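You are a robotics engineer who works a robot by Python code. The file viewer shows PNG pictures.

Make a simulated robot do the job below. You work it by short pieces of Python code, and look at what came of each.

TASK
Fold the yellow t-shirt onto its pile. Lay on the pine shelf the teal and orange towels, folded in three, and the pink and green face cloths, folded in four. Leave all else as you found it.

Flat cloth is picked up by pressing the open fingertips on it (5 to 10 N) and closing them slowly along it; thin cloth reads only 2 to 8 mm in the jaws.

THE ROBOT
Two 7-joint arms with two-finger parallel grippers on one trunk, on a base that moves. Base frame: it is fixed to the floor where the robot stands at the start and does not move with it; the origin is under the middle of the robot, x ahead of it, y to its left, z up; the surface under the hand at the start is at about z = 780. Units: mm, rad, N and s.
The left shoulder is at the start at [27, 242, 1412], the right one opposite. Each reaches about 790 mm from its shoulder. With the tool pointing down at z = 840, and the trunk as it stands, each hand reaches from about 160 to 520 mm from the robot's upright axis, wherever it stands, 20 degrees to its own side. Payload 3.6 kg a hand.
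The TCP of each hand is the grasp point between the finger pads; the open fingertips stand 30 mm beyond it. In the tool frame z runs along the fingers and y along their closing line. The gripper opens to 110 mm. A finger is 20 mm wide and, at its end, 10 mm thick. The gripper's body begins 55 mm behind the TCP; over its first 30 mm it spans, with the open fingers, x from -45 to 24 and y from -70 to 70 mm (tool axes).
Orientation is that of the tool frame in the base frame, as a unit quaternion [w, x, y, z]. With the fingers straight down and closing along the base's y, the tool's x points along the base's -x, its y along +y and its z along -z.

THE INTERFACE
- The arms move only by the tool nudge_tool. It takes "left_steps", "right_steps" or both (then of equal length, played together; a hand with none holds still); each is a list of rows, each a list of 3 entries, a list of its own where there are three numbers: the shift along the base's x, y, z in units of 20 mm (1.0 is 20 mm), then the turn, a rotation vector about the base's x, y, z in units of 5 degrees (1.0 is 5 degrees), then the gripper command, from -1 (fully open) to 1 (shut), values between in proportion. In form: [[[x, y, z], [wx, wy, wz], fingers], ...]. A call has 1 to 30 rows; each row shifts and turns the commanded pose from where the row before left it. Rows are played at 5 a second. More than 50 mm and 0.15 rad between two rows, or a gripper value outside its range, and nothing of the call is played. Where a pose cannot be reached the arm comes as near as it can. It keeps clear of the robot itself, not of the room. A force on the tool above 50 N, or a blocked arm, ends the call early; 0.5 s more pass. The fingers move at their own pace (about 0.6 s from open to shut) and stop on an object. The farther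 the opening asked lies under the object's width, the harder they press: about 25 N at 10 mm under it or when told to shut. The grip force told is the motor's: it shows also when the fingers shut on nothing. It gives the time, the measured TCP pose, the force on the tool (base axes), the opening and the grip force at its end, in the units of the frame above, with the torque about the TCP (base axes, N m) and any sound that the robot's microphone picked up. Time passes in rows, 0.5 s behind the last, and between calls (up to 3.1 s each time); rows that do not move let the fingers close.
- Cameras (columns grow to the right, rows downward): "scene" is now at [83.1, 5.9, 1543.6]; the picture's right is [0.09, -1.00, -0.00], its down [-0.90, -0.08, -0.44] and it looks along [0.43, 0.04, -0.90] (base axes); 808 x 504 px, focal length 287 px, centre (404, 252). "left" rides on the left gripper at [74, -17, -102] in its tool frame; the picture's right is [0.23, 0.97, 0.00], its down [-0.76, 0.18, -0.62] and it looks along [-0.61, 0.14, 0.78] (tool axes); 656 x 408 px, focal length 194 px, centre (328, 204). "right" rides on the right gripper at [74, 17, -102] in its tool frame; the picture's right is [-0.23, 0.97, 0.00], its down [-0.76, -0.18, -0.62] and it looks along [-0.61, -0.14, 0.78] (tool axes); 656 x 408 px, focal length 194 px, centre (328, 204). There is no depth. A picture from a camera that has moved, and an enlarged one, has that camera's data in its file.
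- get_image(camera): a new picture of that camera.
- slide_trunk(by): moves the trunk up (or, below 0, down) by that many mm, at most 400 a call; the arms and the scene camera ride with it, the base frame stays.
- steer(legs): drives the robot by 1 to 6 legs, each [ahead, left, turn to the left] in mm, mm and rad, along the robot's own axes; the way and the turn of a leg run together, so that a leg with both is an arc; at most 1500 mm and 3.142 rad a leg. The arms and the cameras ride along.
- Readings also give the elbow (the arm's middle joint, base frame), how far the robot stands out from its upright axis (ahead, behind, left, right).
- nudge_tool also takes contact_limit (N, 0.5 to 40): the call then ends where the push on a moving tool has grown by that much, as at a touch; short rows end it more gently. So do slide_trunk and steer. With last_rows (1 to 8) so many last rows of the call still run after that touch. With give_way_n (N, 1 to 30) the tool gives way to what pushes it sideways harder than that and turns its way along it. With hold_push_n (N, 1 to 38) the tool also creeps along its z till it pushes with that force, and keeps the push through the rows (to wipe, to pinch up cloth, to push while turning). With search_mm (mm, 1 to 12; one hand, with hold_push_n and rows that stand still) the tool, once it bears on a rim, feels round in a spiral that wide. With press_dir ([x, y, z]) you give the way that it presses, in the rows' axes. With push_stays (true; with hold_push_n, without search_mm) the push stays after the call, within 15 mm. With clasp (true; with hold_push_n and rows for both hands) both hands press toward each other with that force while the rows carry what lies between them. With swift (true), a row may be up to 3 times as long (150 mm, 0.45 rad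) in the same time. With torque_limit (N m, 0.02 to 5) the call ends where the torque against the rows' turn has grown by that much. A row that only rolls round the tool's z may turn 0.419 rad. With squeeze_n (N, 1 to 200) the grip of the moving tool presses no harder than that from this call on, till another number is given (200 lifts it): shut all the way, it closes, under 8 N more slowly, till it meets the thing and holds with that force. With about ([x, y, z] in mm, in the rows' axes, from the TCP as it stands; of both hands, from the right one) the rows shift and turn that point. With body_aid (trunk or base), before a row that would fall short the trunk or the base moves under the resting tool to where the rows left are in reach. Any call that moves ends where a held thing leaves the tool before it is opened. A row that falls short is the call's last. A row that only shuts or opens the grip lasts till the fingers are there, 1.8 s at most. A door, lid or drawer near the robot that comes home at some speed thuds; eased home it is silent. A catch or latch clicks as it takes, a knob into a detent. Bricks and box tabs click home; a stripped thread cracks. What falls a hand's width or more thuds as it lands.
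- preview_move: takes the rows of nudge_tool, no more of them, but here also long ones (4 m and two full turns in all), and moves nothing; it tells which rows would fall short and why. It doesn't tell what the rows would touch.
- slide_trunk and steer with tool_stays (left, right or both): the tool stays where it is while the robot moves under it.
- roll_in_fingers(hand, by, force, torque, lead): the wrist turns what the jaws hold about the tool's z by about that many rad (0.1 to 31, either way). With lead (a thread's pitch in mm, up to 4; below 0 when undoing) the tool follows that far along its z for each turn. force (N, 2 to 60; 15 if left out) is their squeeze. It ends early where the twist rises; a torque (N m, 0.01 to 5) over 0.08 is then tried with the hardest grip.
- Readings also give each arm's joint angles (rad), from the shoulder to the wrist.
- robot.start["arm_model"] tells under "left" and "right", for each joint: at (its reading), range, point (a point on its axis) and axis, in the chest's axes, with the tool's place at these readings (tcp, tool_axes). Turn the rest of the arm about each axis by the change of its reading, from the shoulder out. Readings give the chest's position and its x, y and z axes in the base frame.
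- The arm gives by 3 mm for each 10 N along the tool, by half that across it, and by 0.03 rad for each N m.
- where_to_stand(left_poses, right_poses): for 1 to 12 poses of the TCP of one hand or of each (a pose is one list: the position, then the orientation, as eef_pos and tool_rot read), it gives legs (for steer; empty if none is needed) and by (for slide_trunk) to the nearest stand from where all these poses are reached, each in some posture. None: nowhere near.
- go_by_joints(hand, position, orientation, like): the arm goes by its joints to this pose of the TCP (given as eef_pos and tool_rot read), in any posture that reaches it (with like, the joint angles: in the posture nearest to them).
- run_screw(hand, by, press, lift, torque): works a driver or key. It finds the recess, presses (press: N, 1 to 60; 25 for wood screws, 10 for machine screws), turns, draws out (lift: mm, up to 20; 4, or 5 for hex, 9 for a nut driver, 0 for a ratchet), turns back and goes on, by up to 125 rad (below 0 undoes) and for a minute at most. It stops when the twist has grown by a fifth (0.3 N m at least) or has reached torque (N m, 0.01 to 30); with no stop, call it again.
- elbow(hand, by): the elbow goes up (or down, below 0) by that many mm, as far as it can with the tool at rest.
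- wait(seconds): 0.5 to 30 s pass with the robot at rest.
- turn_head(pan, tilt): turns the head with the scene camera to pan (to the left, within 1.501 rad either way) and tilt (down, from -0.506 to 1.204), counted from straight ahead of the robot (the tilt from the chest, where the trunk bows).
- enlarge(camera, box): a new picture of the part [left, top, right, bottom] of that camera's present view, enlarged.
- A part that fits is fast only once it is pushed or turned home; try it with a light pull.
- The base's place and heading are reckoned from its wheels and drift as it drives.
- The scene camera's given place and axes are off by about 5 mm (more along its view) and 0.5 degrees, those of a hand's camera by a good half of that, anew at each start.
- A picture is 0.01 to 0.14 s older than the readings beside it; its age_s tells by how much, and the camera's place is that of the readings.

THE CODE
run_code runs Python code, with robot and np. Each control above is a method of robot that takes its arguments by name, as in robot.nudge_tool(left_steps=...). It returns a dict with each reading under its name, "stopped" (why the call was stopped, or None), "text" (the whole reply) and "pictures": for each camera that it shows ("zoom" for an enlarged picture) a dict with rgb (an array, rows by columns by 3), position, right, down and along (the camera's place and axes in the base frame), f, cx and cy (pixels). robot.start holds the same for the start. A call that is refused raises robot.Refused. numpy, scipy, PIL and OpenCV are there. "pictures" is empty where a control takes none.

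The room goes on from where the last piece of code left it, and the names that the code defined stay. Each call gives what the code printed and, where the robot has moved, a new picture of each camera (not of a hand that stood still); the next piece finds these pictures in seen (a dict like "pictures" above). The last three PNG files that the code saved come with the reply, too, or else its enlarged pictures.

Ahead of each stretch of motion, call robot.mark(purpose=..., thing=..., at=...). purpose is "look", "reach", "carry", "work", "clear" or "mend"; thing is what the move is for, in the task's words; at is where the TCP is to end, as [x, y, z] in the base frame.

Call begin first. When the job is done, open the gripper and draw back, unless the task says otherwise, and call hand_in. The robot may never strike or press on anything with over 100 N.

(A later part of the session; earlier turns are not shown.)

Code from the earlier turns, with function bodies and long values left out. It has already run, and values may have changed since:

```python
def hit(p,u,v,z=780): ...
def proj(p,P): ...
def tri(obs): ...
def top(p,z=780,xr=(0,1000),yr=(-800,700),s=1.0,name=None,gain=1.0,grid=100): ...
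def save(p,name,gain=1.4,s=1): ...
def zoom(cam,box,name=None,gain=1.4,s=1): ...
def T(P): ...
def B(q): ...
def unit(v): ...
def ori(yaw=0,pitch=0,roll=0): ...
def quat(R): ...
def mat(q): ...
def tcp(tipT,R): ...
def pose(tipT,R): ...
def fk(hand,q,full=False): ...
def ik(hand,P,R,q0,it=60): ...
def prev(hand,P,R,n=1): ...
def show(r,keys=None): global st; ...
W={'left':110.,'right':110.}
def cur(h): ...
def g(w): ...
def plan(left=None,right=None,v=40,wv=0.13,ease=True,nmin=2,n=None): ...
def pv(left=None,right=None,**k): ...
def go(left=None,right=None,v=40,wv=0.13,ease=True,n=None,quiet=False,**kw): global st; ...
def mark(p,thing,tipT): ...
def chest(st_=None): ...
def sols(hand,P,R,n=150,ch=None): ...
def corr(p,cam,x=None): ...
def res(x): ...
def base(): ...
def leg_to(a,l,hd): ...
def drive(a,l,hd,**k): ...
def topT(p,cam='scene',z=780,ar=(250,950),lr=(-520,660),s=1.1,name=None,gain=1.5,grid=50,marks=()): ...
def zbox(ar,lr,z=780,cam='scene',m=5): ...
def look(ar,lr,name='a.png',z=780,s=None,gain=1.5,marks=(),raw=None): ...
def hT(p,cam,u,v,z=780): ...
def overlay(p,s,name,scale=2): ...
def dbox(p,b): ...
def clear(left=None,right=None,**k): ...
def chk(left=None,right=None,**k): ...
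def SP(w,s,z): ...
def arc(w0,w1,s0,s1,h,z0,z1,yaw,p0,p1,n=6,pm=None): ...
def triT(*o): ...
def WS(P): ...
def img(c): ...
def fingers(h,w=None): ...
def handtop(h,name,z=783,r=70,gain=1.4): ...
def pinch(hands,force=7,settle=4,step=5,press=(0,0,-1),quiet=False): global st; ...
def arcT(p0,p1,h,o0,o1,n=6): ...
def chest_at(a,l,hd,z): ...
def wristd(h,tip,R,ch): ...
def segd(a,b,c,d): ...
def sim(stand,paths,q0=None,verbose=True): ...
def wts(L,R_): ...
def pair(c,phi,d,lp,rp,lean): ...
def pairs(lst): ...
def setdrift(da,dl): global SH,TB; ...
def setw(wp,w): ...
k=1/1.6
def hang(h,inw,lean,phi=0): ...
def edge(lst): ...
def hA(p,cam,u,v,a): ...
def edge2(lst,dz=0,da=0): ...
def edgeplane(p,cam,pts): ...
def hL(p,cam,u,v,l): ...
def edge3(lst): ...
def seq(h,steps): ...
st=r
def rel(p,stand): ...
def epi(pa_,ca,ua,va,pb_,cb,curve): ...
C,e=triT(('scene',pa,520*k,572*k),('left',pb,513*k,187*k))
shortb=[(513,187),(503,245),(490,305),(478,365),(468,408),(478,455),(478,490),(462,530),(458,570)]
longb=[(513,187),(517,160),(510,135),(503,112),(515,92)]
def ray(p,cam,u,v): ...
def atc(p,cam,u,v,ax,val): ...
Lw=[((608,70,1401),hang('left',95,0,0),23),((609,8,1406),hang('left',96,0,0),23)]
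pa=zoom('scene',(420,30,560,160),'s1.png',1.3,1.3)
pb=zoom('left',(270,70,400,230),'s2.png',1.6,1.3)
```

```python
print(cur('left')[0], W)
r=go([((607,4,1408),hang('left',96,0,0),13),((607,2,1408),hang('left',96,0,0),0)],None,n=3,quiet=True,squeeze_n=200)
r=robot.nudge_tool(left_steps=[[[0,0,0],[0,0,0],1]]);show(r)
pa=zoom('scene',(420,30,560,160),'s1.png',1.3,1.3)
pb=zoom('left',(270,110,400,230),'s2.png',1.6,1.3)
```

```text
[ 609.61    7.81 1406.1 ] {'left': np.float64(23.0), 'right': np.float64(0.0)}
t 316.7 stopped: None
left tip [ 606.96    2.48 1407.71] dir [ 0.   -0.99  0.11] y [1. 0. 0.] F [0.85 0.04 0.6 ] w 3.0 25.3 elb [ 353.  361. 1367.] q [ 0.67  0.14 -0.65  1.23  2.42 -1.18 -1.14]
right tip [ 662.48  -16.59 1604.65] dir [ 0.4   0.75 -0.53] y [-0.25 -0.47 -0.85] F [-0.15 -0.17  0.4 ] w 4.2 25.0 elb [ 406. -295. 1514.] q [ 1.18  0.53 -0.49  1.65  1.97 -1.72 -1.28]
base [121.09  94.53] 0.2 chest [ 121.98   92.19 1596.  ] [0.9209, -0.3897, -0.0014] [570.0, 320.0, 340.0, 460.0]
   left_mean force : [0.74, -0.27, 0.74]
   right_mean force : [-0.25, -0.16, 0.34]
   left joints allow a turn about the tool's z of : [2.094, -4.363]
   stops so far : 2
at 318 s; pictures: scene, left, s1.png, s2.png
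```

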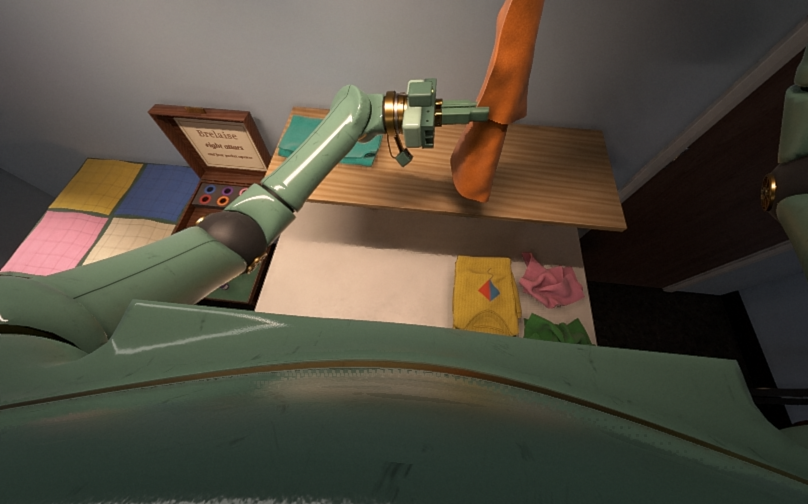

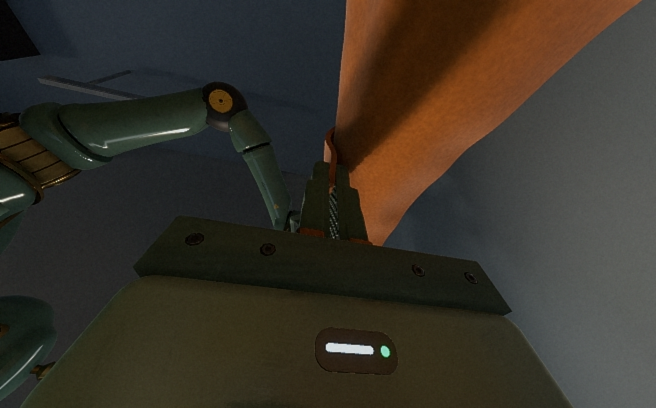

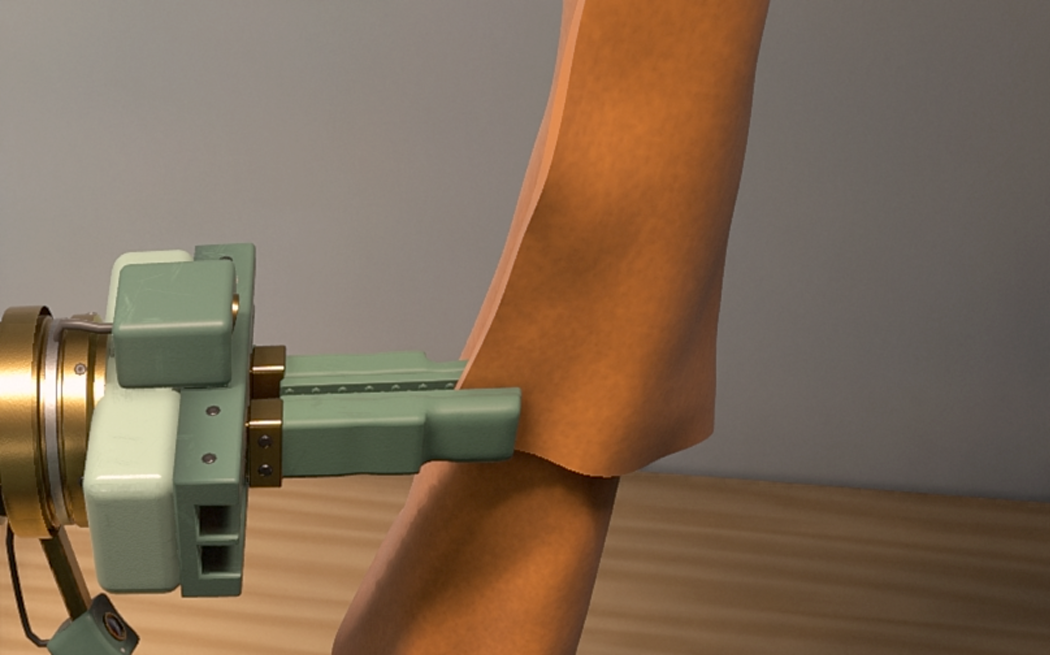

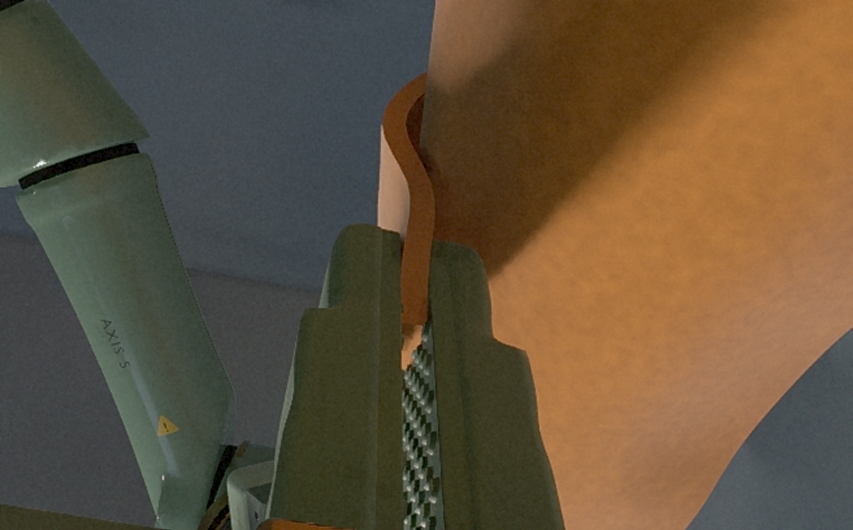

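```python
lL,lR=196,-31
def zf(lst,sh=0):
    """rows: (a,z of the left tip, lean, direction of the cloth below the hands in deg from straight down toward +a)"""
    L=[];R_=[]
    for a,z,lean,th,*rest in lst:
        o=rest[0] if rest else OFF
        L.append((np.array([a+sh,lL,z]),hang('left',22,lean),None))
        R_.append((np.array([a+sh+o*np.sin(np.radians(th)),lR,z-o*np.cos(np.radians(th))]),hang('right',0,lean),None))
    return L,R_
OFF=45
Z=[(866,1552,66,0),(780,1490,52,0),(692,1412,38,0),(760,1382,42,0),(805,1342,48,-10),(850,1300,52,-20),(860,1270,52,-10),(840,1246,48,10),(806,1205,42,35),(770,1170,38,65),(740,1154,37,88)]
for tz in(1470,1500):
    print('trunk',tz)
    L,R_=zf(Z,-10)
    sim((121,94.5,0.2,tz),{'left':L,'right':R_},q0={'left':[0.9,0.5,-0.9,1.3,1.3,-1.5,-0.2],'right':st['right_joint angles']})
Lw=[((640,105,1440),hang('left',75,18),None),((700,170,1530),hang('left',48,42),None),((775,192,1610),hang('left',28,60),None),((850,196,1655),hang('left',22,66),None)]
Rw=[((675,-20,1608),hang('right',0,58,42),None),((715,-26,1610),hang('right',0,60,20),None),((778,-30,1610),hang('right',0,63,5),None),((850,-28,1610),hang('right',0,66,0),None)]
print([round(np.linalg.norm(np.array(a[0])-b[0])) for a,b in zip(Lw,Rw)])
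chk(Lw,Rw,v=30);seq('left',[(w[0],w[1],1596) for w in Lw])
```

```text
trunk 1470
left err 0 q min [ 0.78  0.23 -0.8   1.03  1.04 -1.85 -1.02] max [ 1.54  0.51 -0.72  1.77  1.64 -1.02 -0.14] wd [551, 488, 426, 475, 500, 537, 551, 542, 528, 510, 489] elbz 1271.0
right err 0 q min [ 0.88  0.08 -0.79  0.99  0.54 -2.74 -0.59] max [ 1.4   0.2  -0.45  1.79  1.4  -1.23  0.12] wd [535, 476, 421, 470, 490, 522, 544, 552, 556, 549, 527] elbz 1285.0
arm gap [249, 248, 247, 248, 249, 250, 249, 247, 246, 247, 248]
trunk 1500
left err 0 q min [ 0.76  0.23 -0.82  0.98  1.03 -1.78 -1.06] max [ 1.47  0.53 -0.76  1.79  1.57 -0.92 -0.17] wd [544, 481, 421, 473, 502, 542, 557, 549, 537, 520, 500] elbz 1296.0
right err 0 q min [ 0.86  0.07 -0.81  0.9   0.48 -2.59 -0.62] max [ 1.33  0.2  -0.44  1.81  1.22 -1.14 -0.03] wd [530, 471, 418, 470, 493, 528, 552, 560, 566, 559, 537] elbz 1309.0
arm gap [249, 248, 247, 248, 249, 250, 249, 247, 246, 247, 248]
[212, 212, 222, 228]
left {'ikerr': 0} q [ 1.51  0.3  -0.86  1.08  1.21 -1.14 -0.87]
right {'ikerr': 0} q [ 1.4   0.2  -0.85  1.18  0.75 -1.44 -0.46]
17 rows; every row is in reach
left [ 640  105 1440] 1596 elb [ 376.  452. 1423.] err 0 [ 0.86  0.44 -0.7   1.43  2.24 -1.25 -1.01] shelf 210 table 534
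left [ 700  170 1530] 1596 elb [ 399.  491. 1505.] err 0 [ 1.16  0.58 -0.79  1.59  1.79 -1.26 -0.79] shelf 301 table 595
left [ 775  192 1610] 1596 elb [ 426.  462. 1555.] err 0 [ 1.36  0.48 -0.86  1.5   1.34 -1.27 -0.66] shelf 372 table 674
left [ 850  196 1655] 1596 elb [ 447.  407. 1595.] err 0 [ 1.51  0.3  -0.86  1.09  1.2  -1.14 -0.86] shelf 404 table 721
at 318 s; pictures: scene
```

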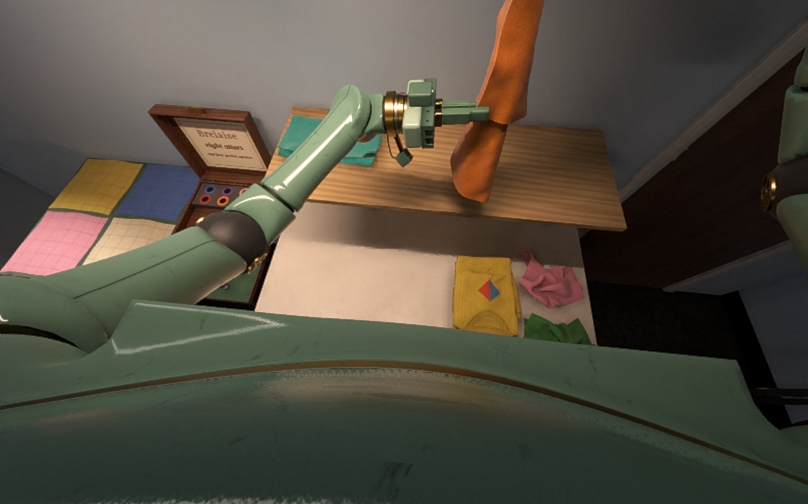

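```python
mark('work','orange towel',(850,192,1655))
Lw=[((640,103,1442),hang('left',75,18),None),((700,168,1530),hang('left',48,42),None),((775,188,1610),hang('left',28,60),None),((845,192,1655),hang('left',22,66),None)]
Rw=[((675,-20,1608),hang('right',0,58,42),None),((715,-24,1610),hang('right',0,60,20),None),((778,-27,1610),hang('right',0,63,5),None),((845,-27,1610),hang('right',0,66,0),None)]
r=go(Lw,Rw,v=24,wv=0.1)
print(st['head pan, tilt'])
```

```text
t 322.5 stopped: None
left tip [ 844.99  191.73 1655.17] dir [ 0.85 -0.37 -0.38] y [ 0.41 -0.    0.91] F [ 0.43 -0.25  0.4 ] w 3.0 25.2 elb [ 445.  408. 1595.] q [ 1.51  0.31 -0.88  1.12  1.2  -1.16 -0.83]
right tip [ 845.39  -26.55 1609.73] dir [ 0.91  0.   -0.41] y [-0.41 -0.   -0.91] F [-0.52  0.21  0.  ] w 4.2 25.3 elb [ 450. -193. 1562.] q [ 1.4   0.21 -0.86  1.21  0.77 -1.47 -0.43]
base [121.09  94.53] 0.2 chest [ 122.11   92.14 1595.4 ] [0.9209, -0.3897, -0.0015] [730.0, 320.0, 390.0, 360.0]
   left joints allow a turn about the tool's z of : [2.269, -4.363]
   right joints allow a turn about the tool's z of : [4.189, -2.967]
   stops so far : 2
[0.094, 1.119]
at 323 s; pictures: scene, right, left
```

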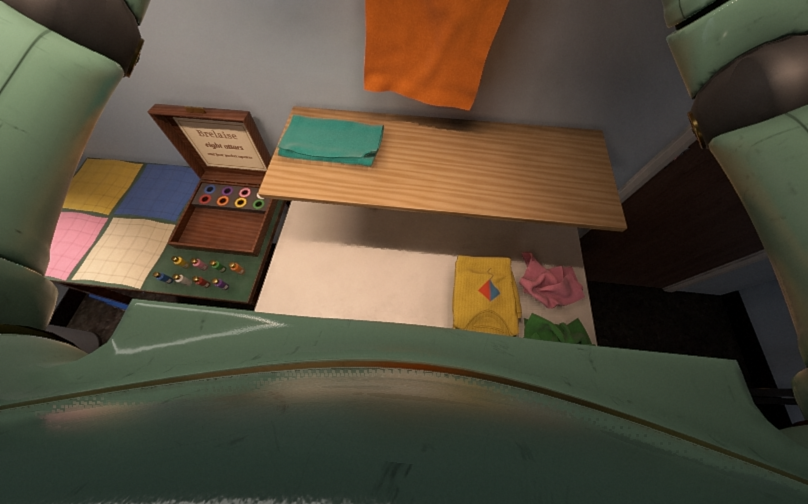

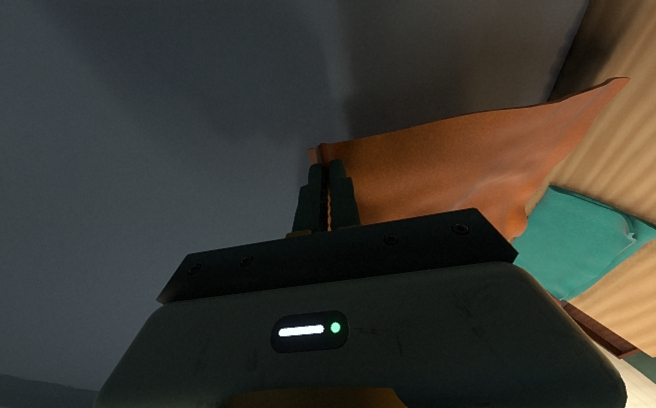

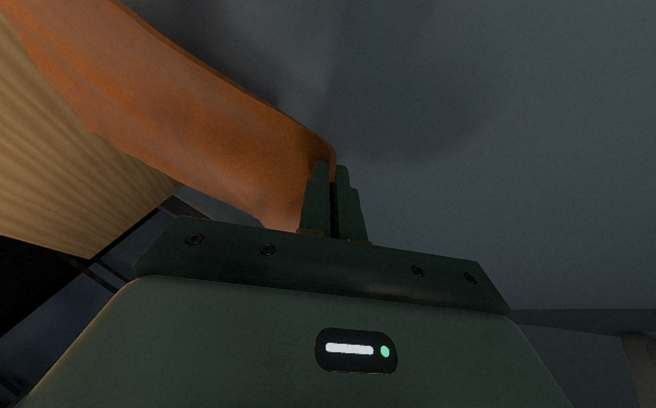

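```python
mark('look','orange towel',cur('left')[0])
r=robot.turn_head(pan=0.0,tilt=0.6);st=r
pa=zoom('scene',(250,60,560,330),'s1.png',1.3,1.6)
pr_=zoom('right',(440,40,656,280),'s2.png',1.8,1.6)
```

```text
at 328 s; pictures: scene, s1.png, s2.png
```

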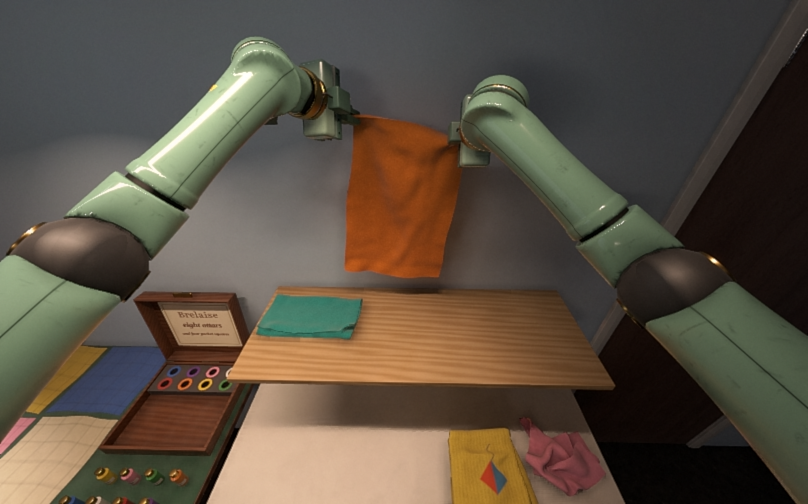

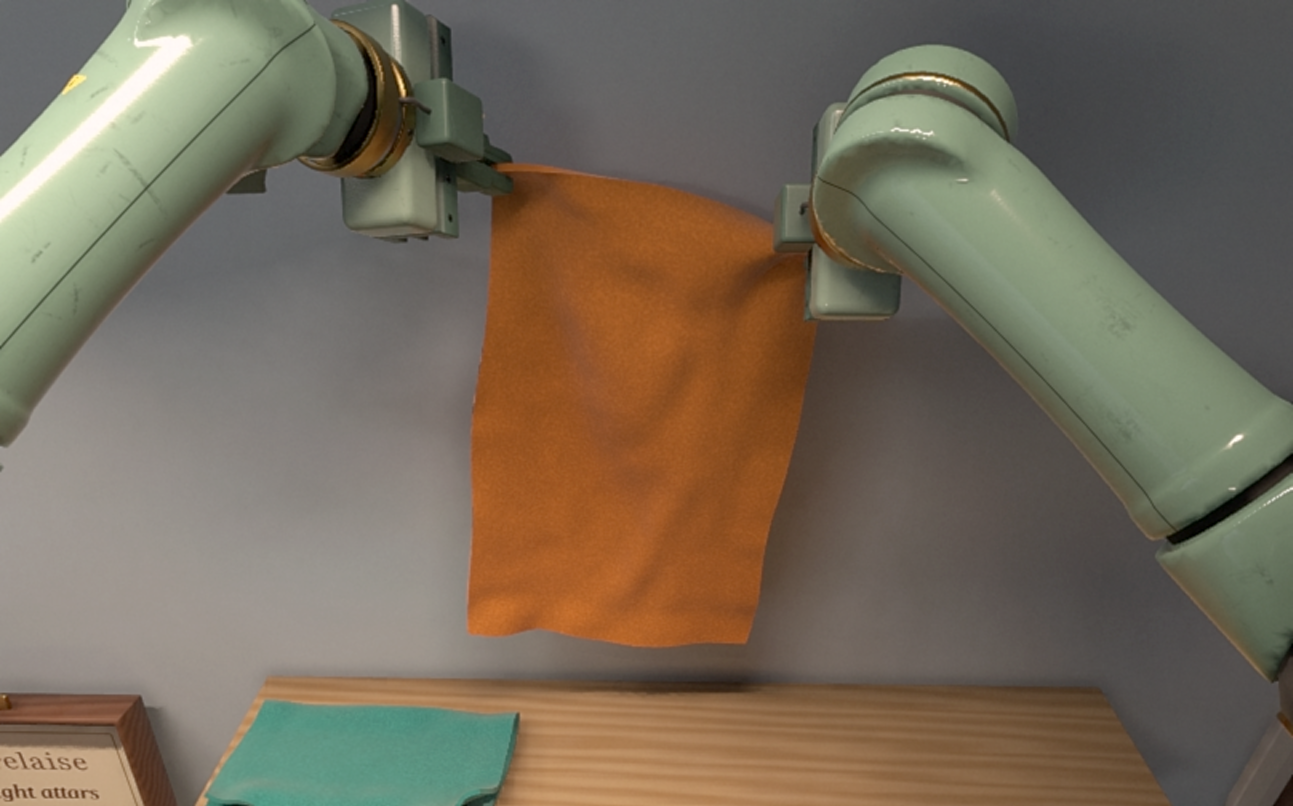

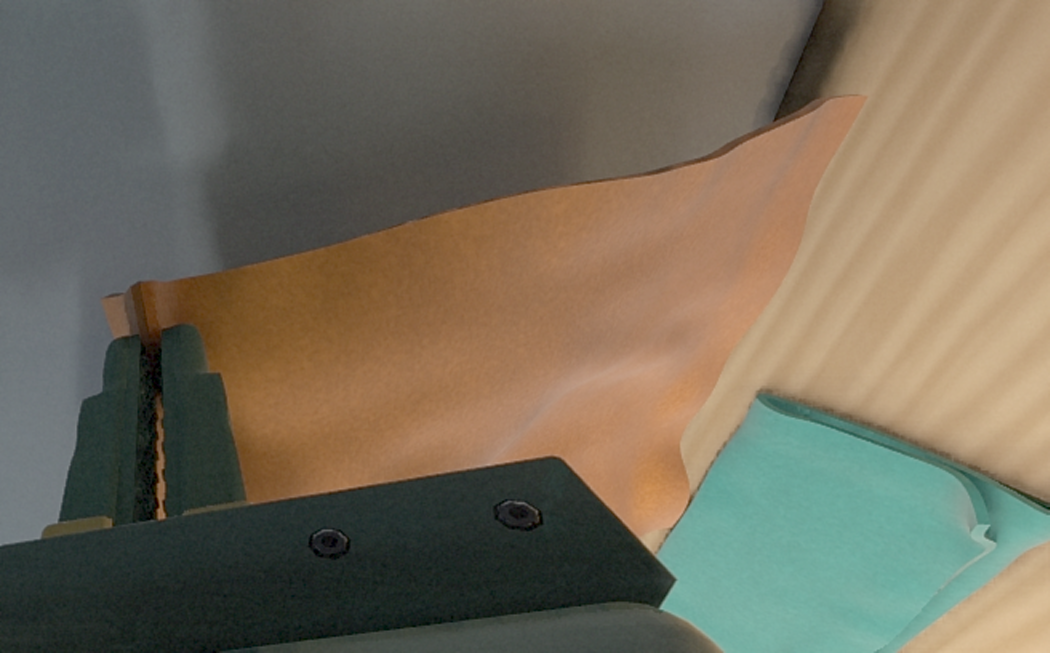

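```python
print('BR',triT(('scene',pa,747*k,643*k),('right',pr_,866*k,96*k)))
for a in(830,845,860):
    print(a,[atc(pa,'scene',u*k,v*k,0,a).round() for u,v in[(468,634),(540,630),(650,647),(747,643),(493,195),(815,322)]])
print('BL?',triT(('scene',pa,468*k,634*k),('right',pr_,668*k,532*k)))
print('teal',[hT(pa,'scene',u*k,v*k,1142).round() for u,v in[(263,701),(519,714)]])
```

```text
Traceback (most recent call last):
  File "code114", line 1, in <module>
    print('BR',triT(('scene',pa,747*k,643*k),('right',pr_,866*k,96*k)))
               ~~~~^^^^^^^^^^^^^^^^^^^^^^^^^^^^^^^^^^^^^^^^^^^^^^^^^^^
  File "code27", line 3, in triT
    X,e=tri([(corr(p,c),u,v) for c,p,u,v in o]);return T(X),np.round(e,1)
        ~~~^^^^^^^^^^^^^^^^^^^^^^^^^^^^^^^^^^^^
  File "code2", line 17, in tri
    o,d=ray(p,u,v);M=np.eye(3)-np.outer(d,d);A+=M;b+=M@o
        ~~~^^^^^^^
TypeError: ray() missing 1 required positional argument: 'v'
at 328 s; pictures: none, as the robot has not moved
```

```python
def ray(p,u,v):
    d=np.array(p['along'])+(u-p['cx'])/p['f']*np.array(p['right'])+(v-p['cy'])/p['f']*np.array(p['down']);return np.array(p['position'],float),d/np.linalg.norm(d)
def rayT(p,cam,u,v):
    o,d=ray(corr(p,cam),u,v);return T(o),T(d)
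def atc(p,cam,u,v,ax,val):
    o,d=rayT(p,cam,u,v);return o+d*(val-o[ax])/d[ax]
print('BR',triT(('scene',pa,747*k,643*k),('right',pr_,866*k,96*k)))
for a in(830,845,860):
    print(a,[atc(pa,'scene',u*k,v*k,0,a).round() for u,v in[(468,634),(540,630),(650,647),(747,643),(493,195),(815,322)]])
print('BL?',triT(('scene',pa,468*k,634*k),('right',pr_,668*k,532*k)))
print('teal',[hT(pa,'scene',u*k,v*k,1142).round() for u,v in[(263,701),(519,714)]])
```

```text
BR (array([ 846.14,   -0.71, 1251.2 ]), array([0.8, 0.8]))
830 [array([ 830.,  257., 1274.]), array([ 830.,  191., 1279.]), array([ 830.,   91., 1260.]), array([ 830.,    2., 1265.]), array([ 830.,  197., 1646.]), array([ 830.,  -25., 1562.])]
845 [array([ 845.,  261., 1262.]), array([ 845.,  193., 1267.]), array([ 845.,   91., 1247.]), array([ 845.,    0., 1253.]), array([ 845.,  200., 1643.]), array([ 845.,  -28., 1557.])]
860 [array([ 860.,  265., 1249.]), array([ 860.,  196., 1255.]), array([ 860.,   91., 1235.]), array([ 860.,   -2., 1240.]), array([ 860.,  202., 1641.]), array([ 860.,  -31., 1552.])]
BL? (array([ 822.14,  255.87, 1282.49]), array([2.3, 2.3]))
teal [array([ 879.,  496., 1142.]), array([ 862.,  225., 1142.])]
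at 328 s; pictures: none, as the robot has not moved
```

```python
mark('work','orange towel',(858,197,1524))
r=go([((858,197,1624),hang('left',22,66),None)],[((853,-30,1610),hang('right',0,66),None)],n=5,quiet=True)
r=robot.slide_trunk(by=-100);show(r)
```

```text
t 331.6 stopped: None
left tip [ 858.21  197.04 1525.09] dir [ 0.85 -0.38 -0.37] y [0.41 0.01 0.91] F [ 0.54 -0.75  0.6 ] w 3.0 24.7 elb [ 448.  398. 1467.] q [ 1.41  0.27 -0.76  1.1   1.12 -1.13 -0.92]
right tip [ 852.83  -30.1  1510.81] dir [ 0.92 -0.   -0.4 ] y [-0.4   0.   -0.92] F [-0.45  0.03  0.  ] w 4.2 24.6 elb [ 451. -167. 1442.] q [ 1.33  0.12 -0.65  1.18  0.63 -1.48 -0.57]
base [121.09  94.53] 0.2 chest [ 123.55   92.31 1496.2 ] [0.9209, -0.3897, -0.0064] [740.0, 320.0, 380.0, 330.0]
   stops so far : 2
at 332 s; pictures: scene, right, left
```

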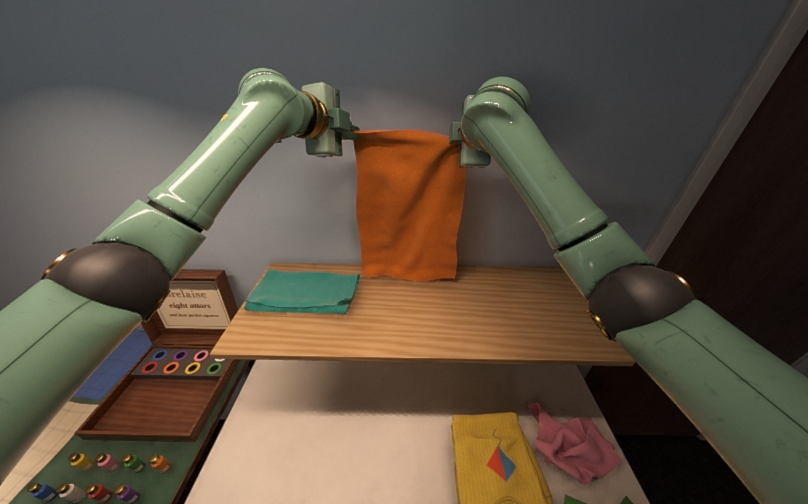

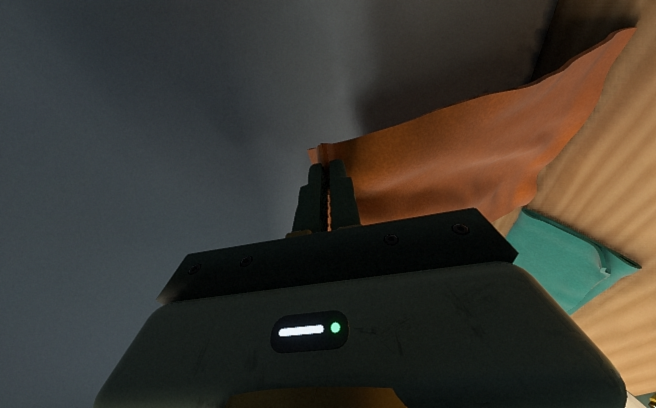

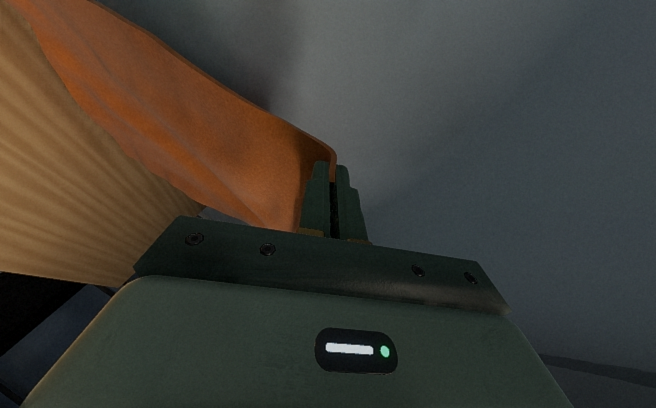

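```python
pa=zoom('scene',(250,60,560,330),'s1.png',1.3,1.6)
pr_=zoom('right',(440,40,656,280),'s2.png',1.8,1.6)
```

```text
at 334 s; pictures: s1.png, s2.png
```

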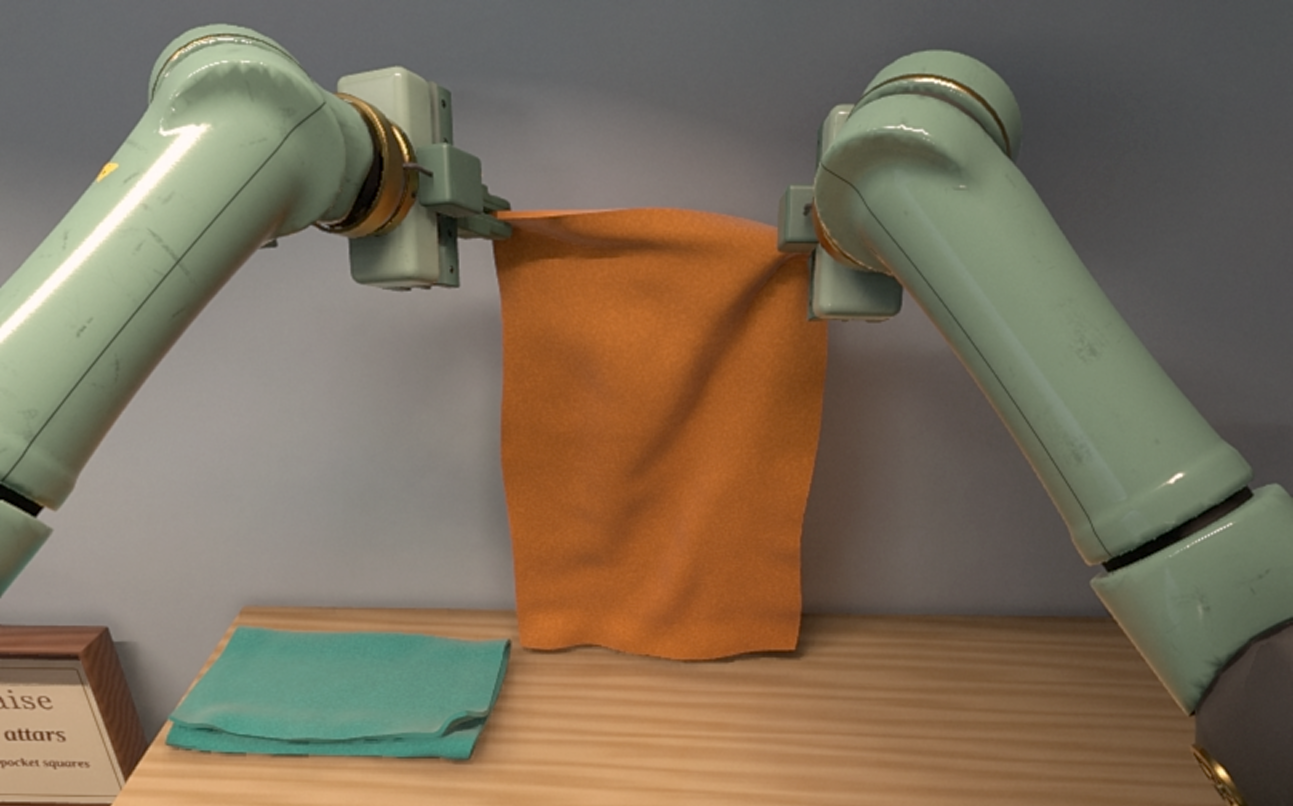

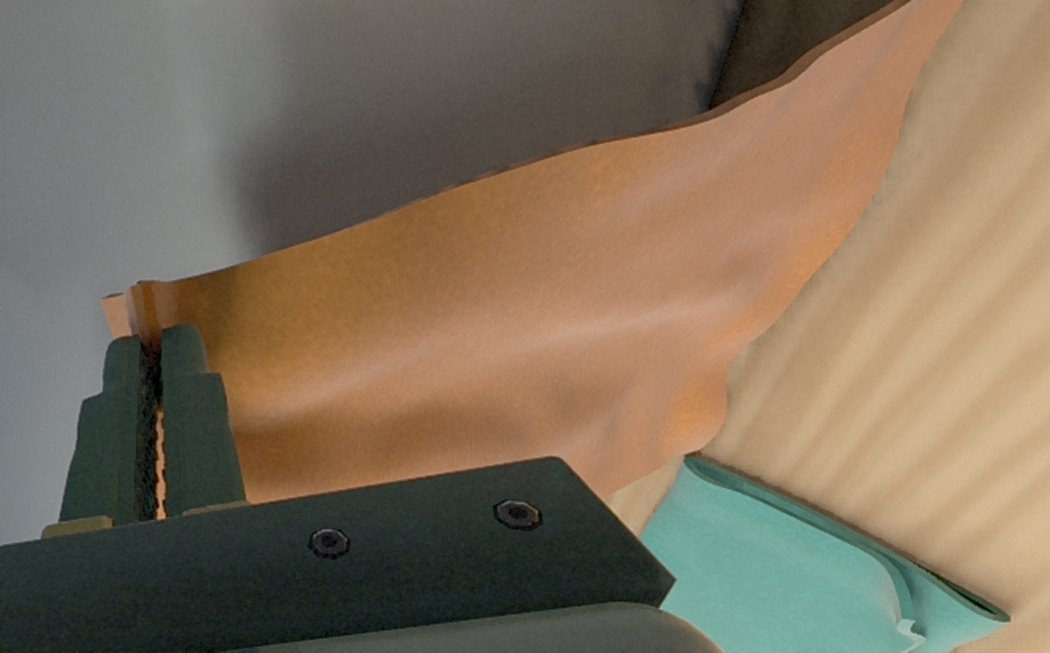

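```python
pr2=zoom('right',(520,0,656,120),'s2.png',1.8,1.6)
print('BL',triT(('scene',pa,521*k,648*k),('right',pr_,712*k,440*k)))
for a in(840,855):
    print(a,[atc(pa,'scene',u*k,v*k,0,a).round() for u,v in[(521,648),(595,644),(680,660),(796,650),(498,245),(827,325)]])
print('teal',[hT(pa,'scene',u*k,v*k,z).round() for u,v,z in[(237,629,1142),(511,640,1142),(469,758,1130),(167,745,1130)]])
```

```text
BL (array([ 854.28,  212.31, 1136.71]), array([3.2, 3.2]))
840 [array([ 840.,  211., 1152.]), array([ 840.,  142., 1157.]), array([ 840.,   63., 1138.]), array([ 840.,  -45., 1151.]), array([ 840.,  198., 1513.]), array([ 840.,  -35., 1458.])]
855 [array([ 855.,  214., 1139.]), array([ 855.,  143., 1145.]), array([ 855.,   62., 1125.]), array([ 855.,  -48., 1139.]), array([ 855.,  201., 1510.]), array([ 855.,  -39., 1453.])]
teal [array([ 878.,  495., 1142.]), array([ 863.,  225., 1142.]), array([ 723.,  242., 1130.]), array([ 736.,  501., 1130.])]
at 334 s; pictures: s2.png
```

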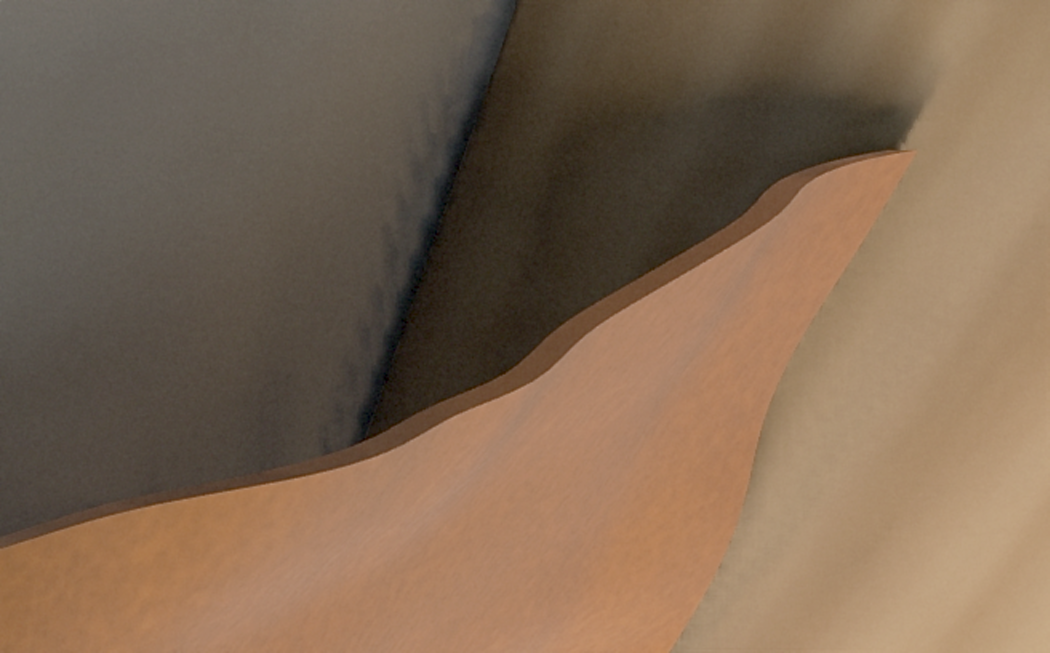

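```python
lL,lR=186,-41;OFF=14
mark('work','orange towel',(694,186,1394))
Lw,Rw=zf([(856,1519,65,0),(826,1490,59,0),(762,1440,48,5),(694,1394,38,10)])
if chk(Lw,Rw,v=20): r=go(Lw,Rw,v=20)
pa=zoom('scene',(250,150,560,380),'s1.png',1.3,1.6)
```

```text
left {'ikerr': 0} q [ 1.2   0.5  -0.84  1.73  1.51 -1.72 -0.23]
right {'ikerr': 0} q [ 0.95  0.06 -0.41  1.72  1.2  -2.55 -0.1 ]
12 rows; every row is in reach
t 336.5 stopped: None
left tip [ 693.95  186.61 1392.93] dir [ 0.57 -0.38 -0.73] y [ 0.79 -0.    0.62] F [ 0.5  -0.66  0.7 ] w 3.0 25.5 elb [ 413.  468. 1411.] q [ 1.2   0.51 -0.86  1.74  1.51 -1.7  -0.23]
right tip [ 696.02  -40.99 1379.8 ] dir [ 0.62  0.   -0.79] y [-0.79 -0.   -0.62] F [0.12 0.49 0.  ] w 4.2 25.0 elb [ 410. -152. 1332.] q [ 0.94  0.04 -0.39  1.73  1.18 -2.56 -0.12]
base [121.09  94.53] 0.2 chest [ 123.64   92.35 1496.2 ] [0.9209, -0.3897, -0.0065] [590.0, 320.0, 450.0, 300.0]
   left joints allow a turn about the tool's z of : [2.793, -3.142]
   right joints allow a turn about the tool's z of : [2.094, -2.967]
   stops so far : 2
at 338 s; pictures: scene, right, left, s1.png
```

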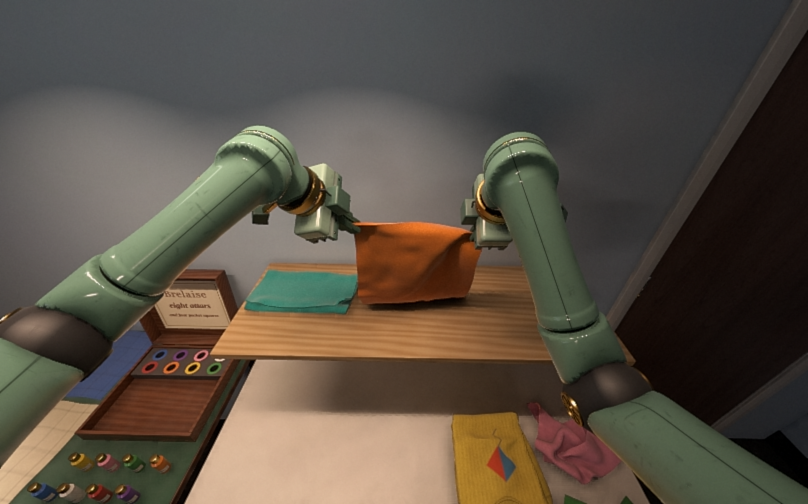

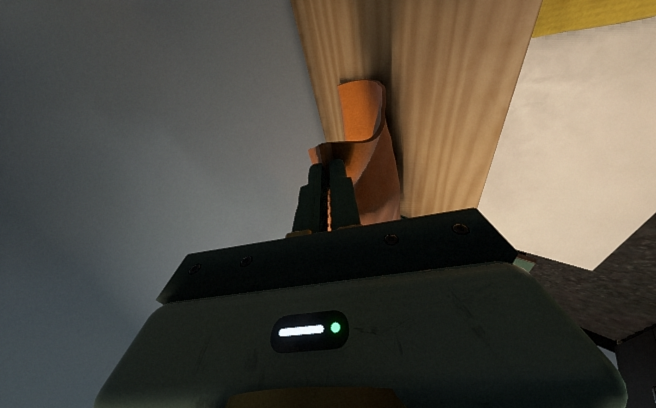

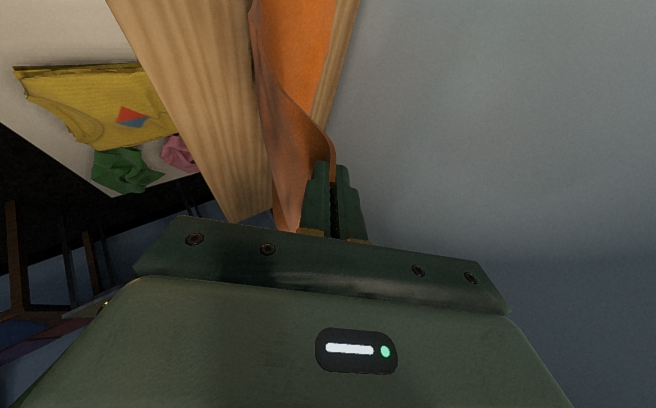

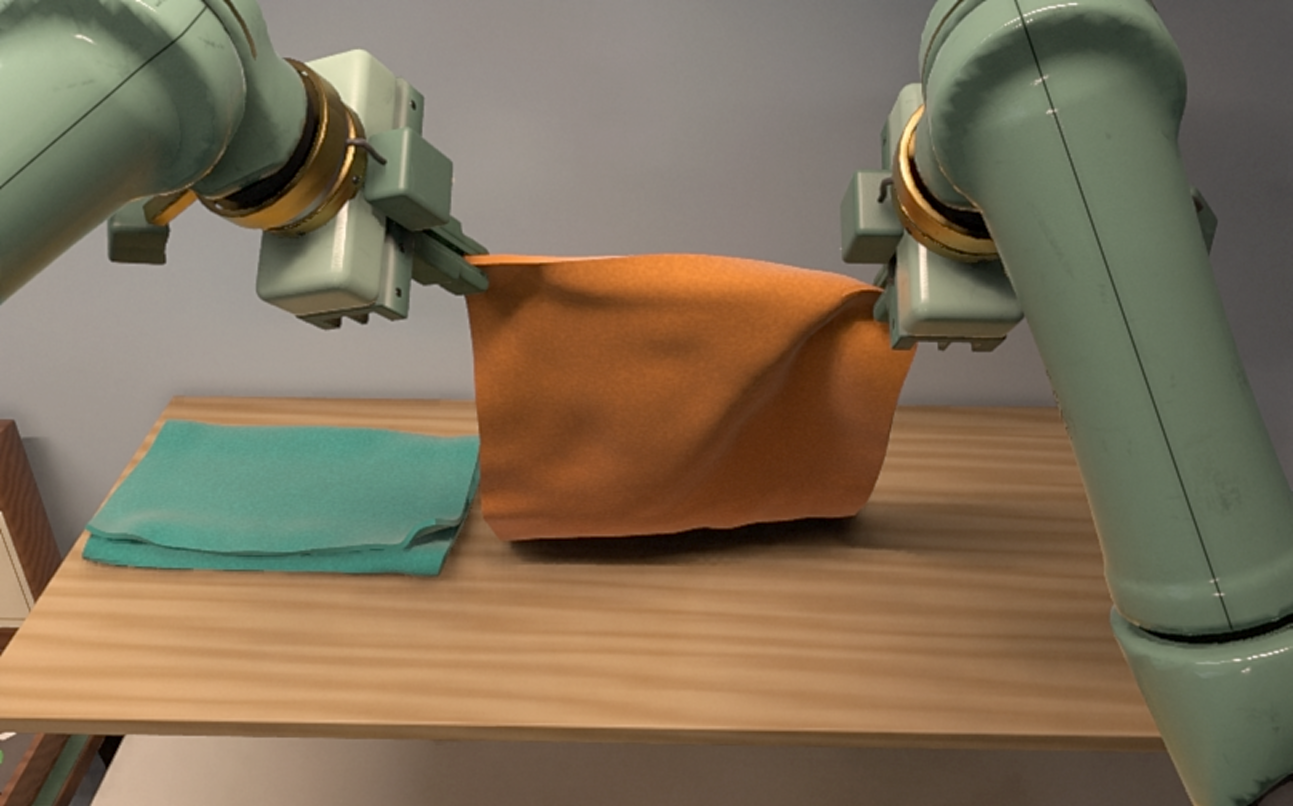

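```python
pr_=zoom('right',(290,60,430,180),'s2.png',1.5,1.6)
pl_=zoom('left',(220,0,380,150),'s3.png',1.5,1.6)
print([hT(pa,'scene',u*k,v*k,1135).round() for u,v in[(500,540),(600,537),(700,529),(780,521),(858,514)]])
```

```text
[array([ 752.,  201., 1135.]), array([ 756.,  128., 1135.]), array([ 765.,   54., 1135.]), array([ 774.,   -6., 1135.]), array([ 782.,  -66., 1135.])]
at 338 s; pictures: s2.png, s3.png
```

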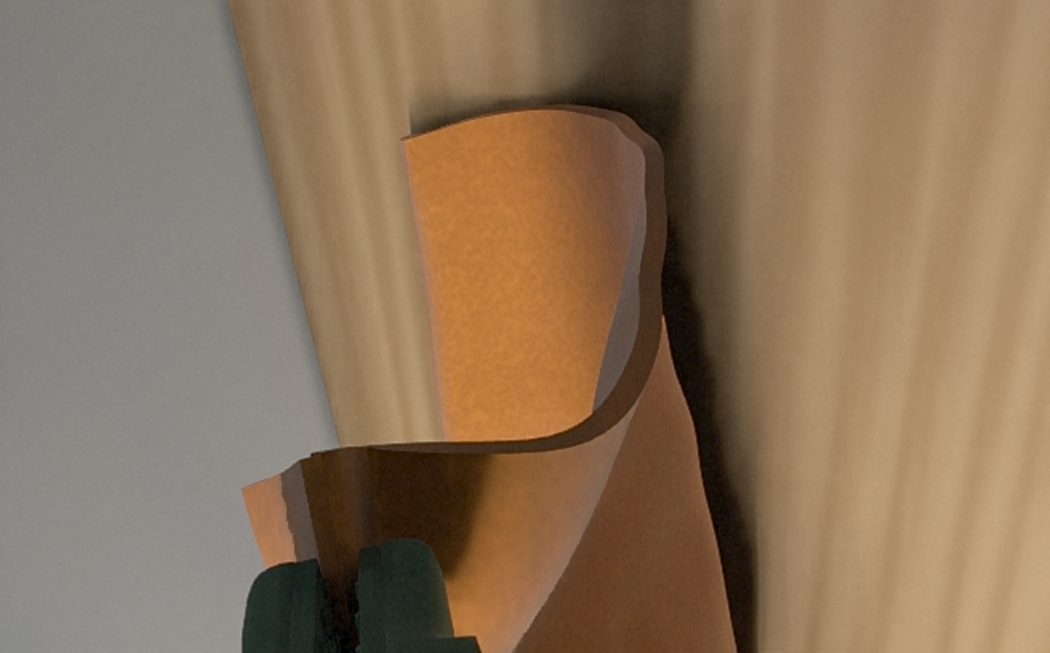

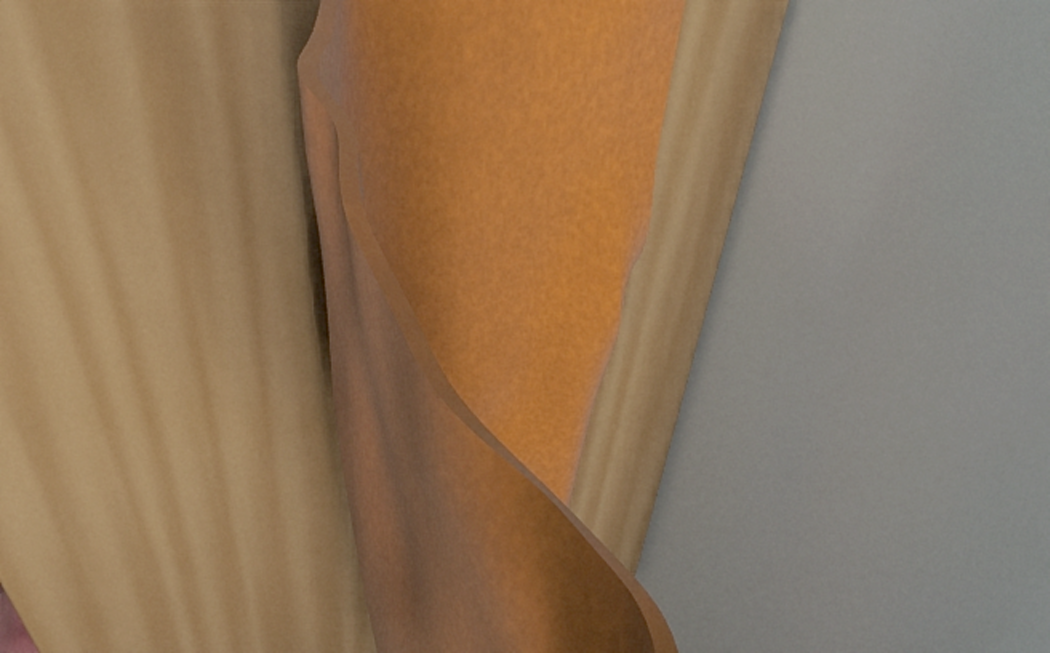

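```python
print('right cam end edge',[hT(pr_,'right',u*k,v*k,1133).round() for u,v in[(402,139),(420,250),(442,435)]])
print('right side edge',[hT(pr_,'right',u*k,v*k,1133).round() for u,v in[(470,117),(550,108),(620,118)]])
print('left cam end edge',[hT(pl_,'left',u*k,v*k,1133).round() for u,v in[(683,5),(650,210),(615,350),(570,500)]])
print('wall',[hT(pr_,'right',u*k,v*k,1128).round() for u,v in[(232,5),(338,440)]],[hT(pl_,'left',u*k,v*k,1128).round() for u,v in[(788,5),(638,570)]])
```

```text
right cam end edge [array([ 861.,  -57., 1133.]), array([ 862.,  -20., 1133.]), array([ 868.,   53., 1133.])]
right side edge [array([ 831.,  -60., 1133.]), array([ 801.,  -59., 1133.]), array([ 777.,  -54., 1133.])]
left cam end edge [array([ 877.,  197., 1133.]), array([ 879.,  136., 1133.]), array([ 874.,   79., 1133.]), array([ 862.,    1., 1133.])]
wall [array([ 930., -106., 1128.]), array([ 932.,   61., 1128.])] [array([ 930.,  198., 1128.]), array([ 927.,  -70., 1128.])]
at 338 s; pictures: none, as the robot has not moved
```

```python
def zz(lst,inL=22,inR=0):
    """rows: (aL,zL,aR,zR,lean)"""
    return [(np.array([x[0],lL,x[1]]),hang('left',inL,x[4]),None) for x in lst],[(np.array([x[2],lR,x[3]]),hang('right',inR,x[4]),None) for x in lst]
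lL,lR=185,-41
mark('work','orange towel',(835,185,1308))
Lw,Rw=zz([(727,1392,717,1371,40),(767,1370,754,1346,43),(812,1332,798,1308,47),(835,1308,821,1284,50)])
if chk(Lw,Rw,v=20): r=go(Lw,Rw,v=20)
pa=zoom('scene',(250,150,560,380),'s1.png',1.3,1.6)
pr_=zoom('right',(280,20,500,200),'s2.png',1.5,1.6)
pl_=zoom('left',(150,0,380,170),'s3.png',1.5,1.6)
```

```text
left {'ikerr': 0} q [ 1.13  0.27 -0.83  1.09  1.1  -1.07 -0.89]
right {'ikerr': 0} q [ 0.99  0.17 -0.69  1.22  0.62 -1.43 -0.56]
10 rows; every row is in reach
t 340.0 stopped: None
left tip [ 834.98  184.06 1308.68] dir [ 0.71 -0.37 -0.6 ] y [0.65 0.   0.76] F [ 0.6 -0.4  0.6] w 3.0 25.1 elb [ 427.  398. 1382.] q [ 1.13  0.28 -0.85  1.1   1.11 -1.07 -0.88]
right tip [ 821.61  -40.93 1284.2 ] dir [ 0.76 -0.01 -0.65] y [-0.65 -0.   -0.76] F [-0.39  0.16  0.  ] w 4.2 24.8 elb [ 415. -182. 1345.] q [ 1.    0.17 -0.69  1.21  0.63 -1.44 -0.55]
base [121.09  94.53] 0.2 chest [ 123.87   92.34 1496.2 ] [0.9209, -0.3897, -0.0067] [730.0, 320.0, 380.0, 350.0]
   left joints allow a turn about the tool's z of : [2.269, -4.538]
   right joints allow a turn about the tool's z of : [3.142, -2.793]
   stops so far : 2
at 340 s; pictures: scene, right, left, s1.png, s2.png, s3.png
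```

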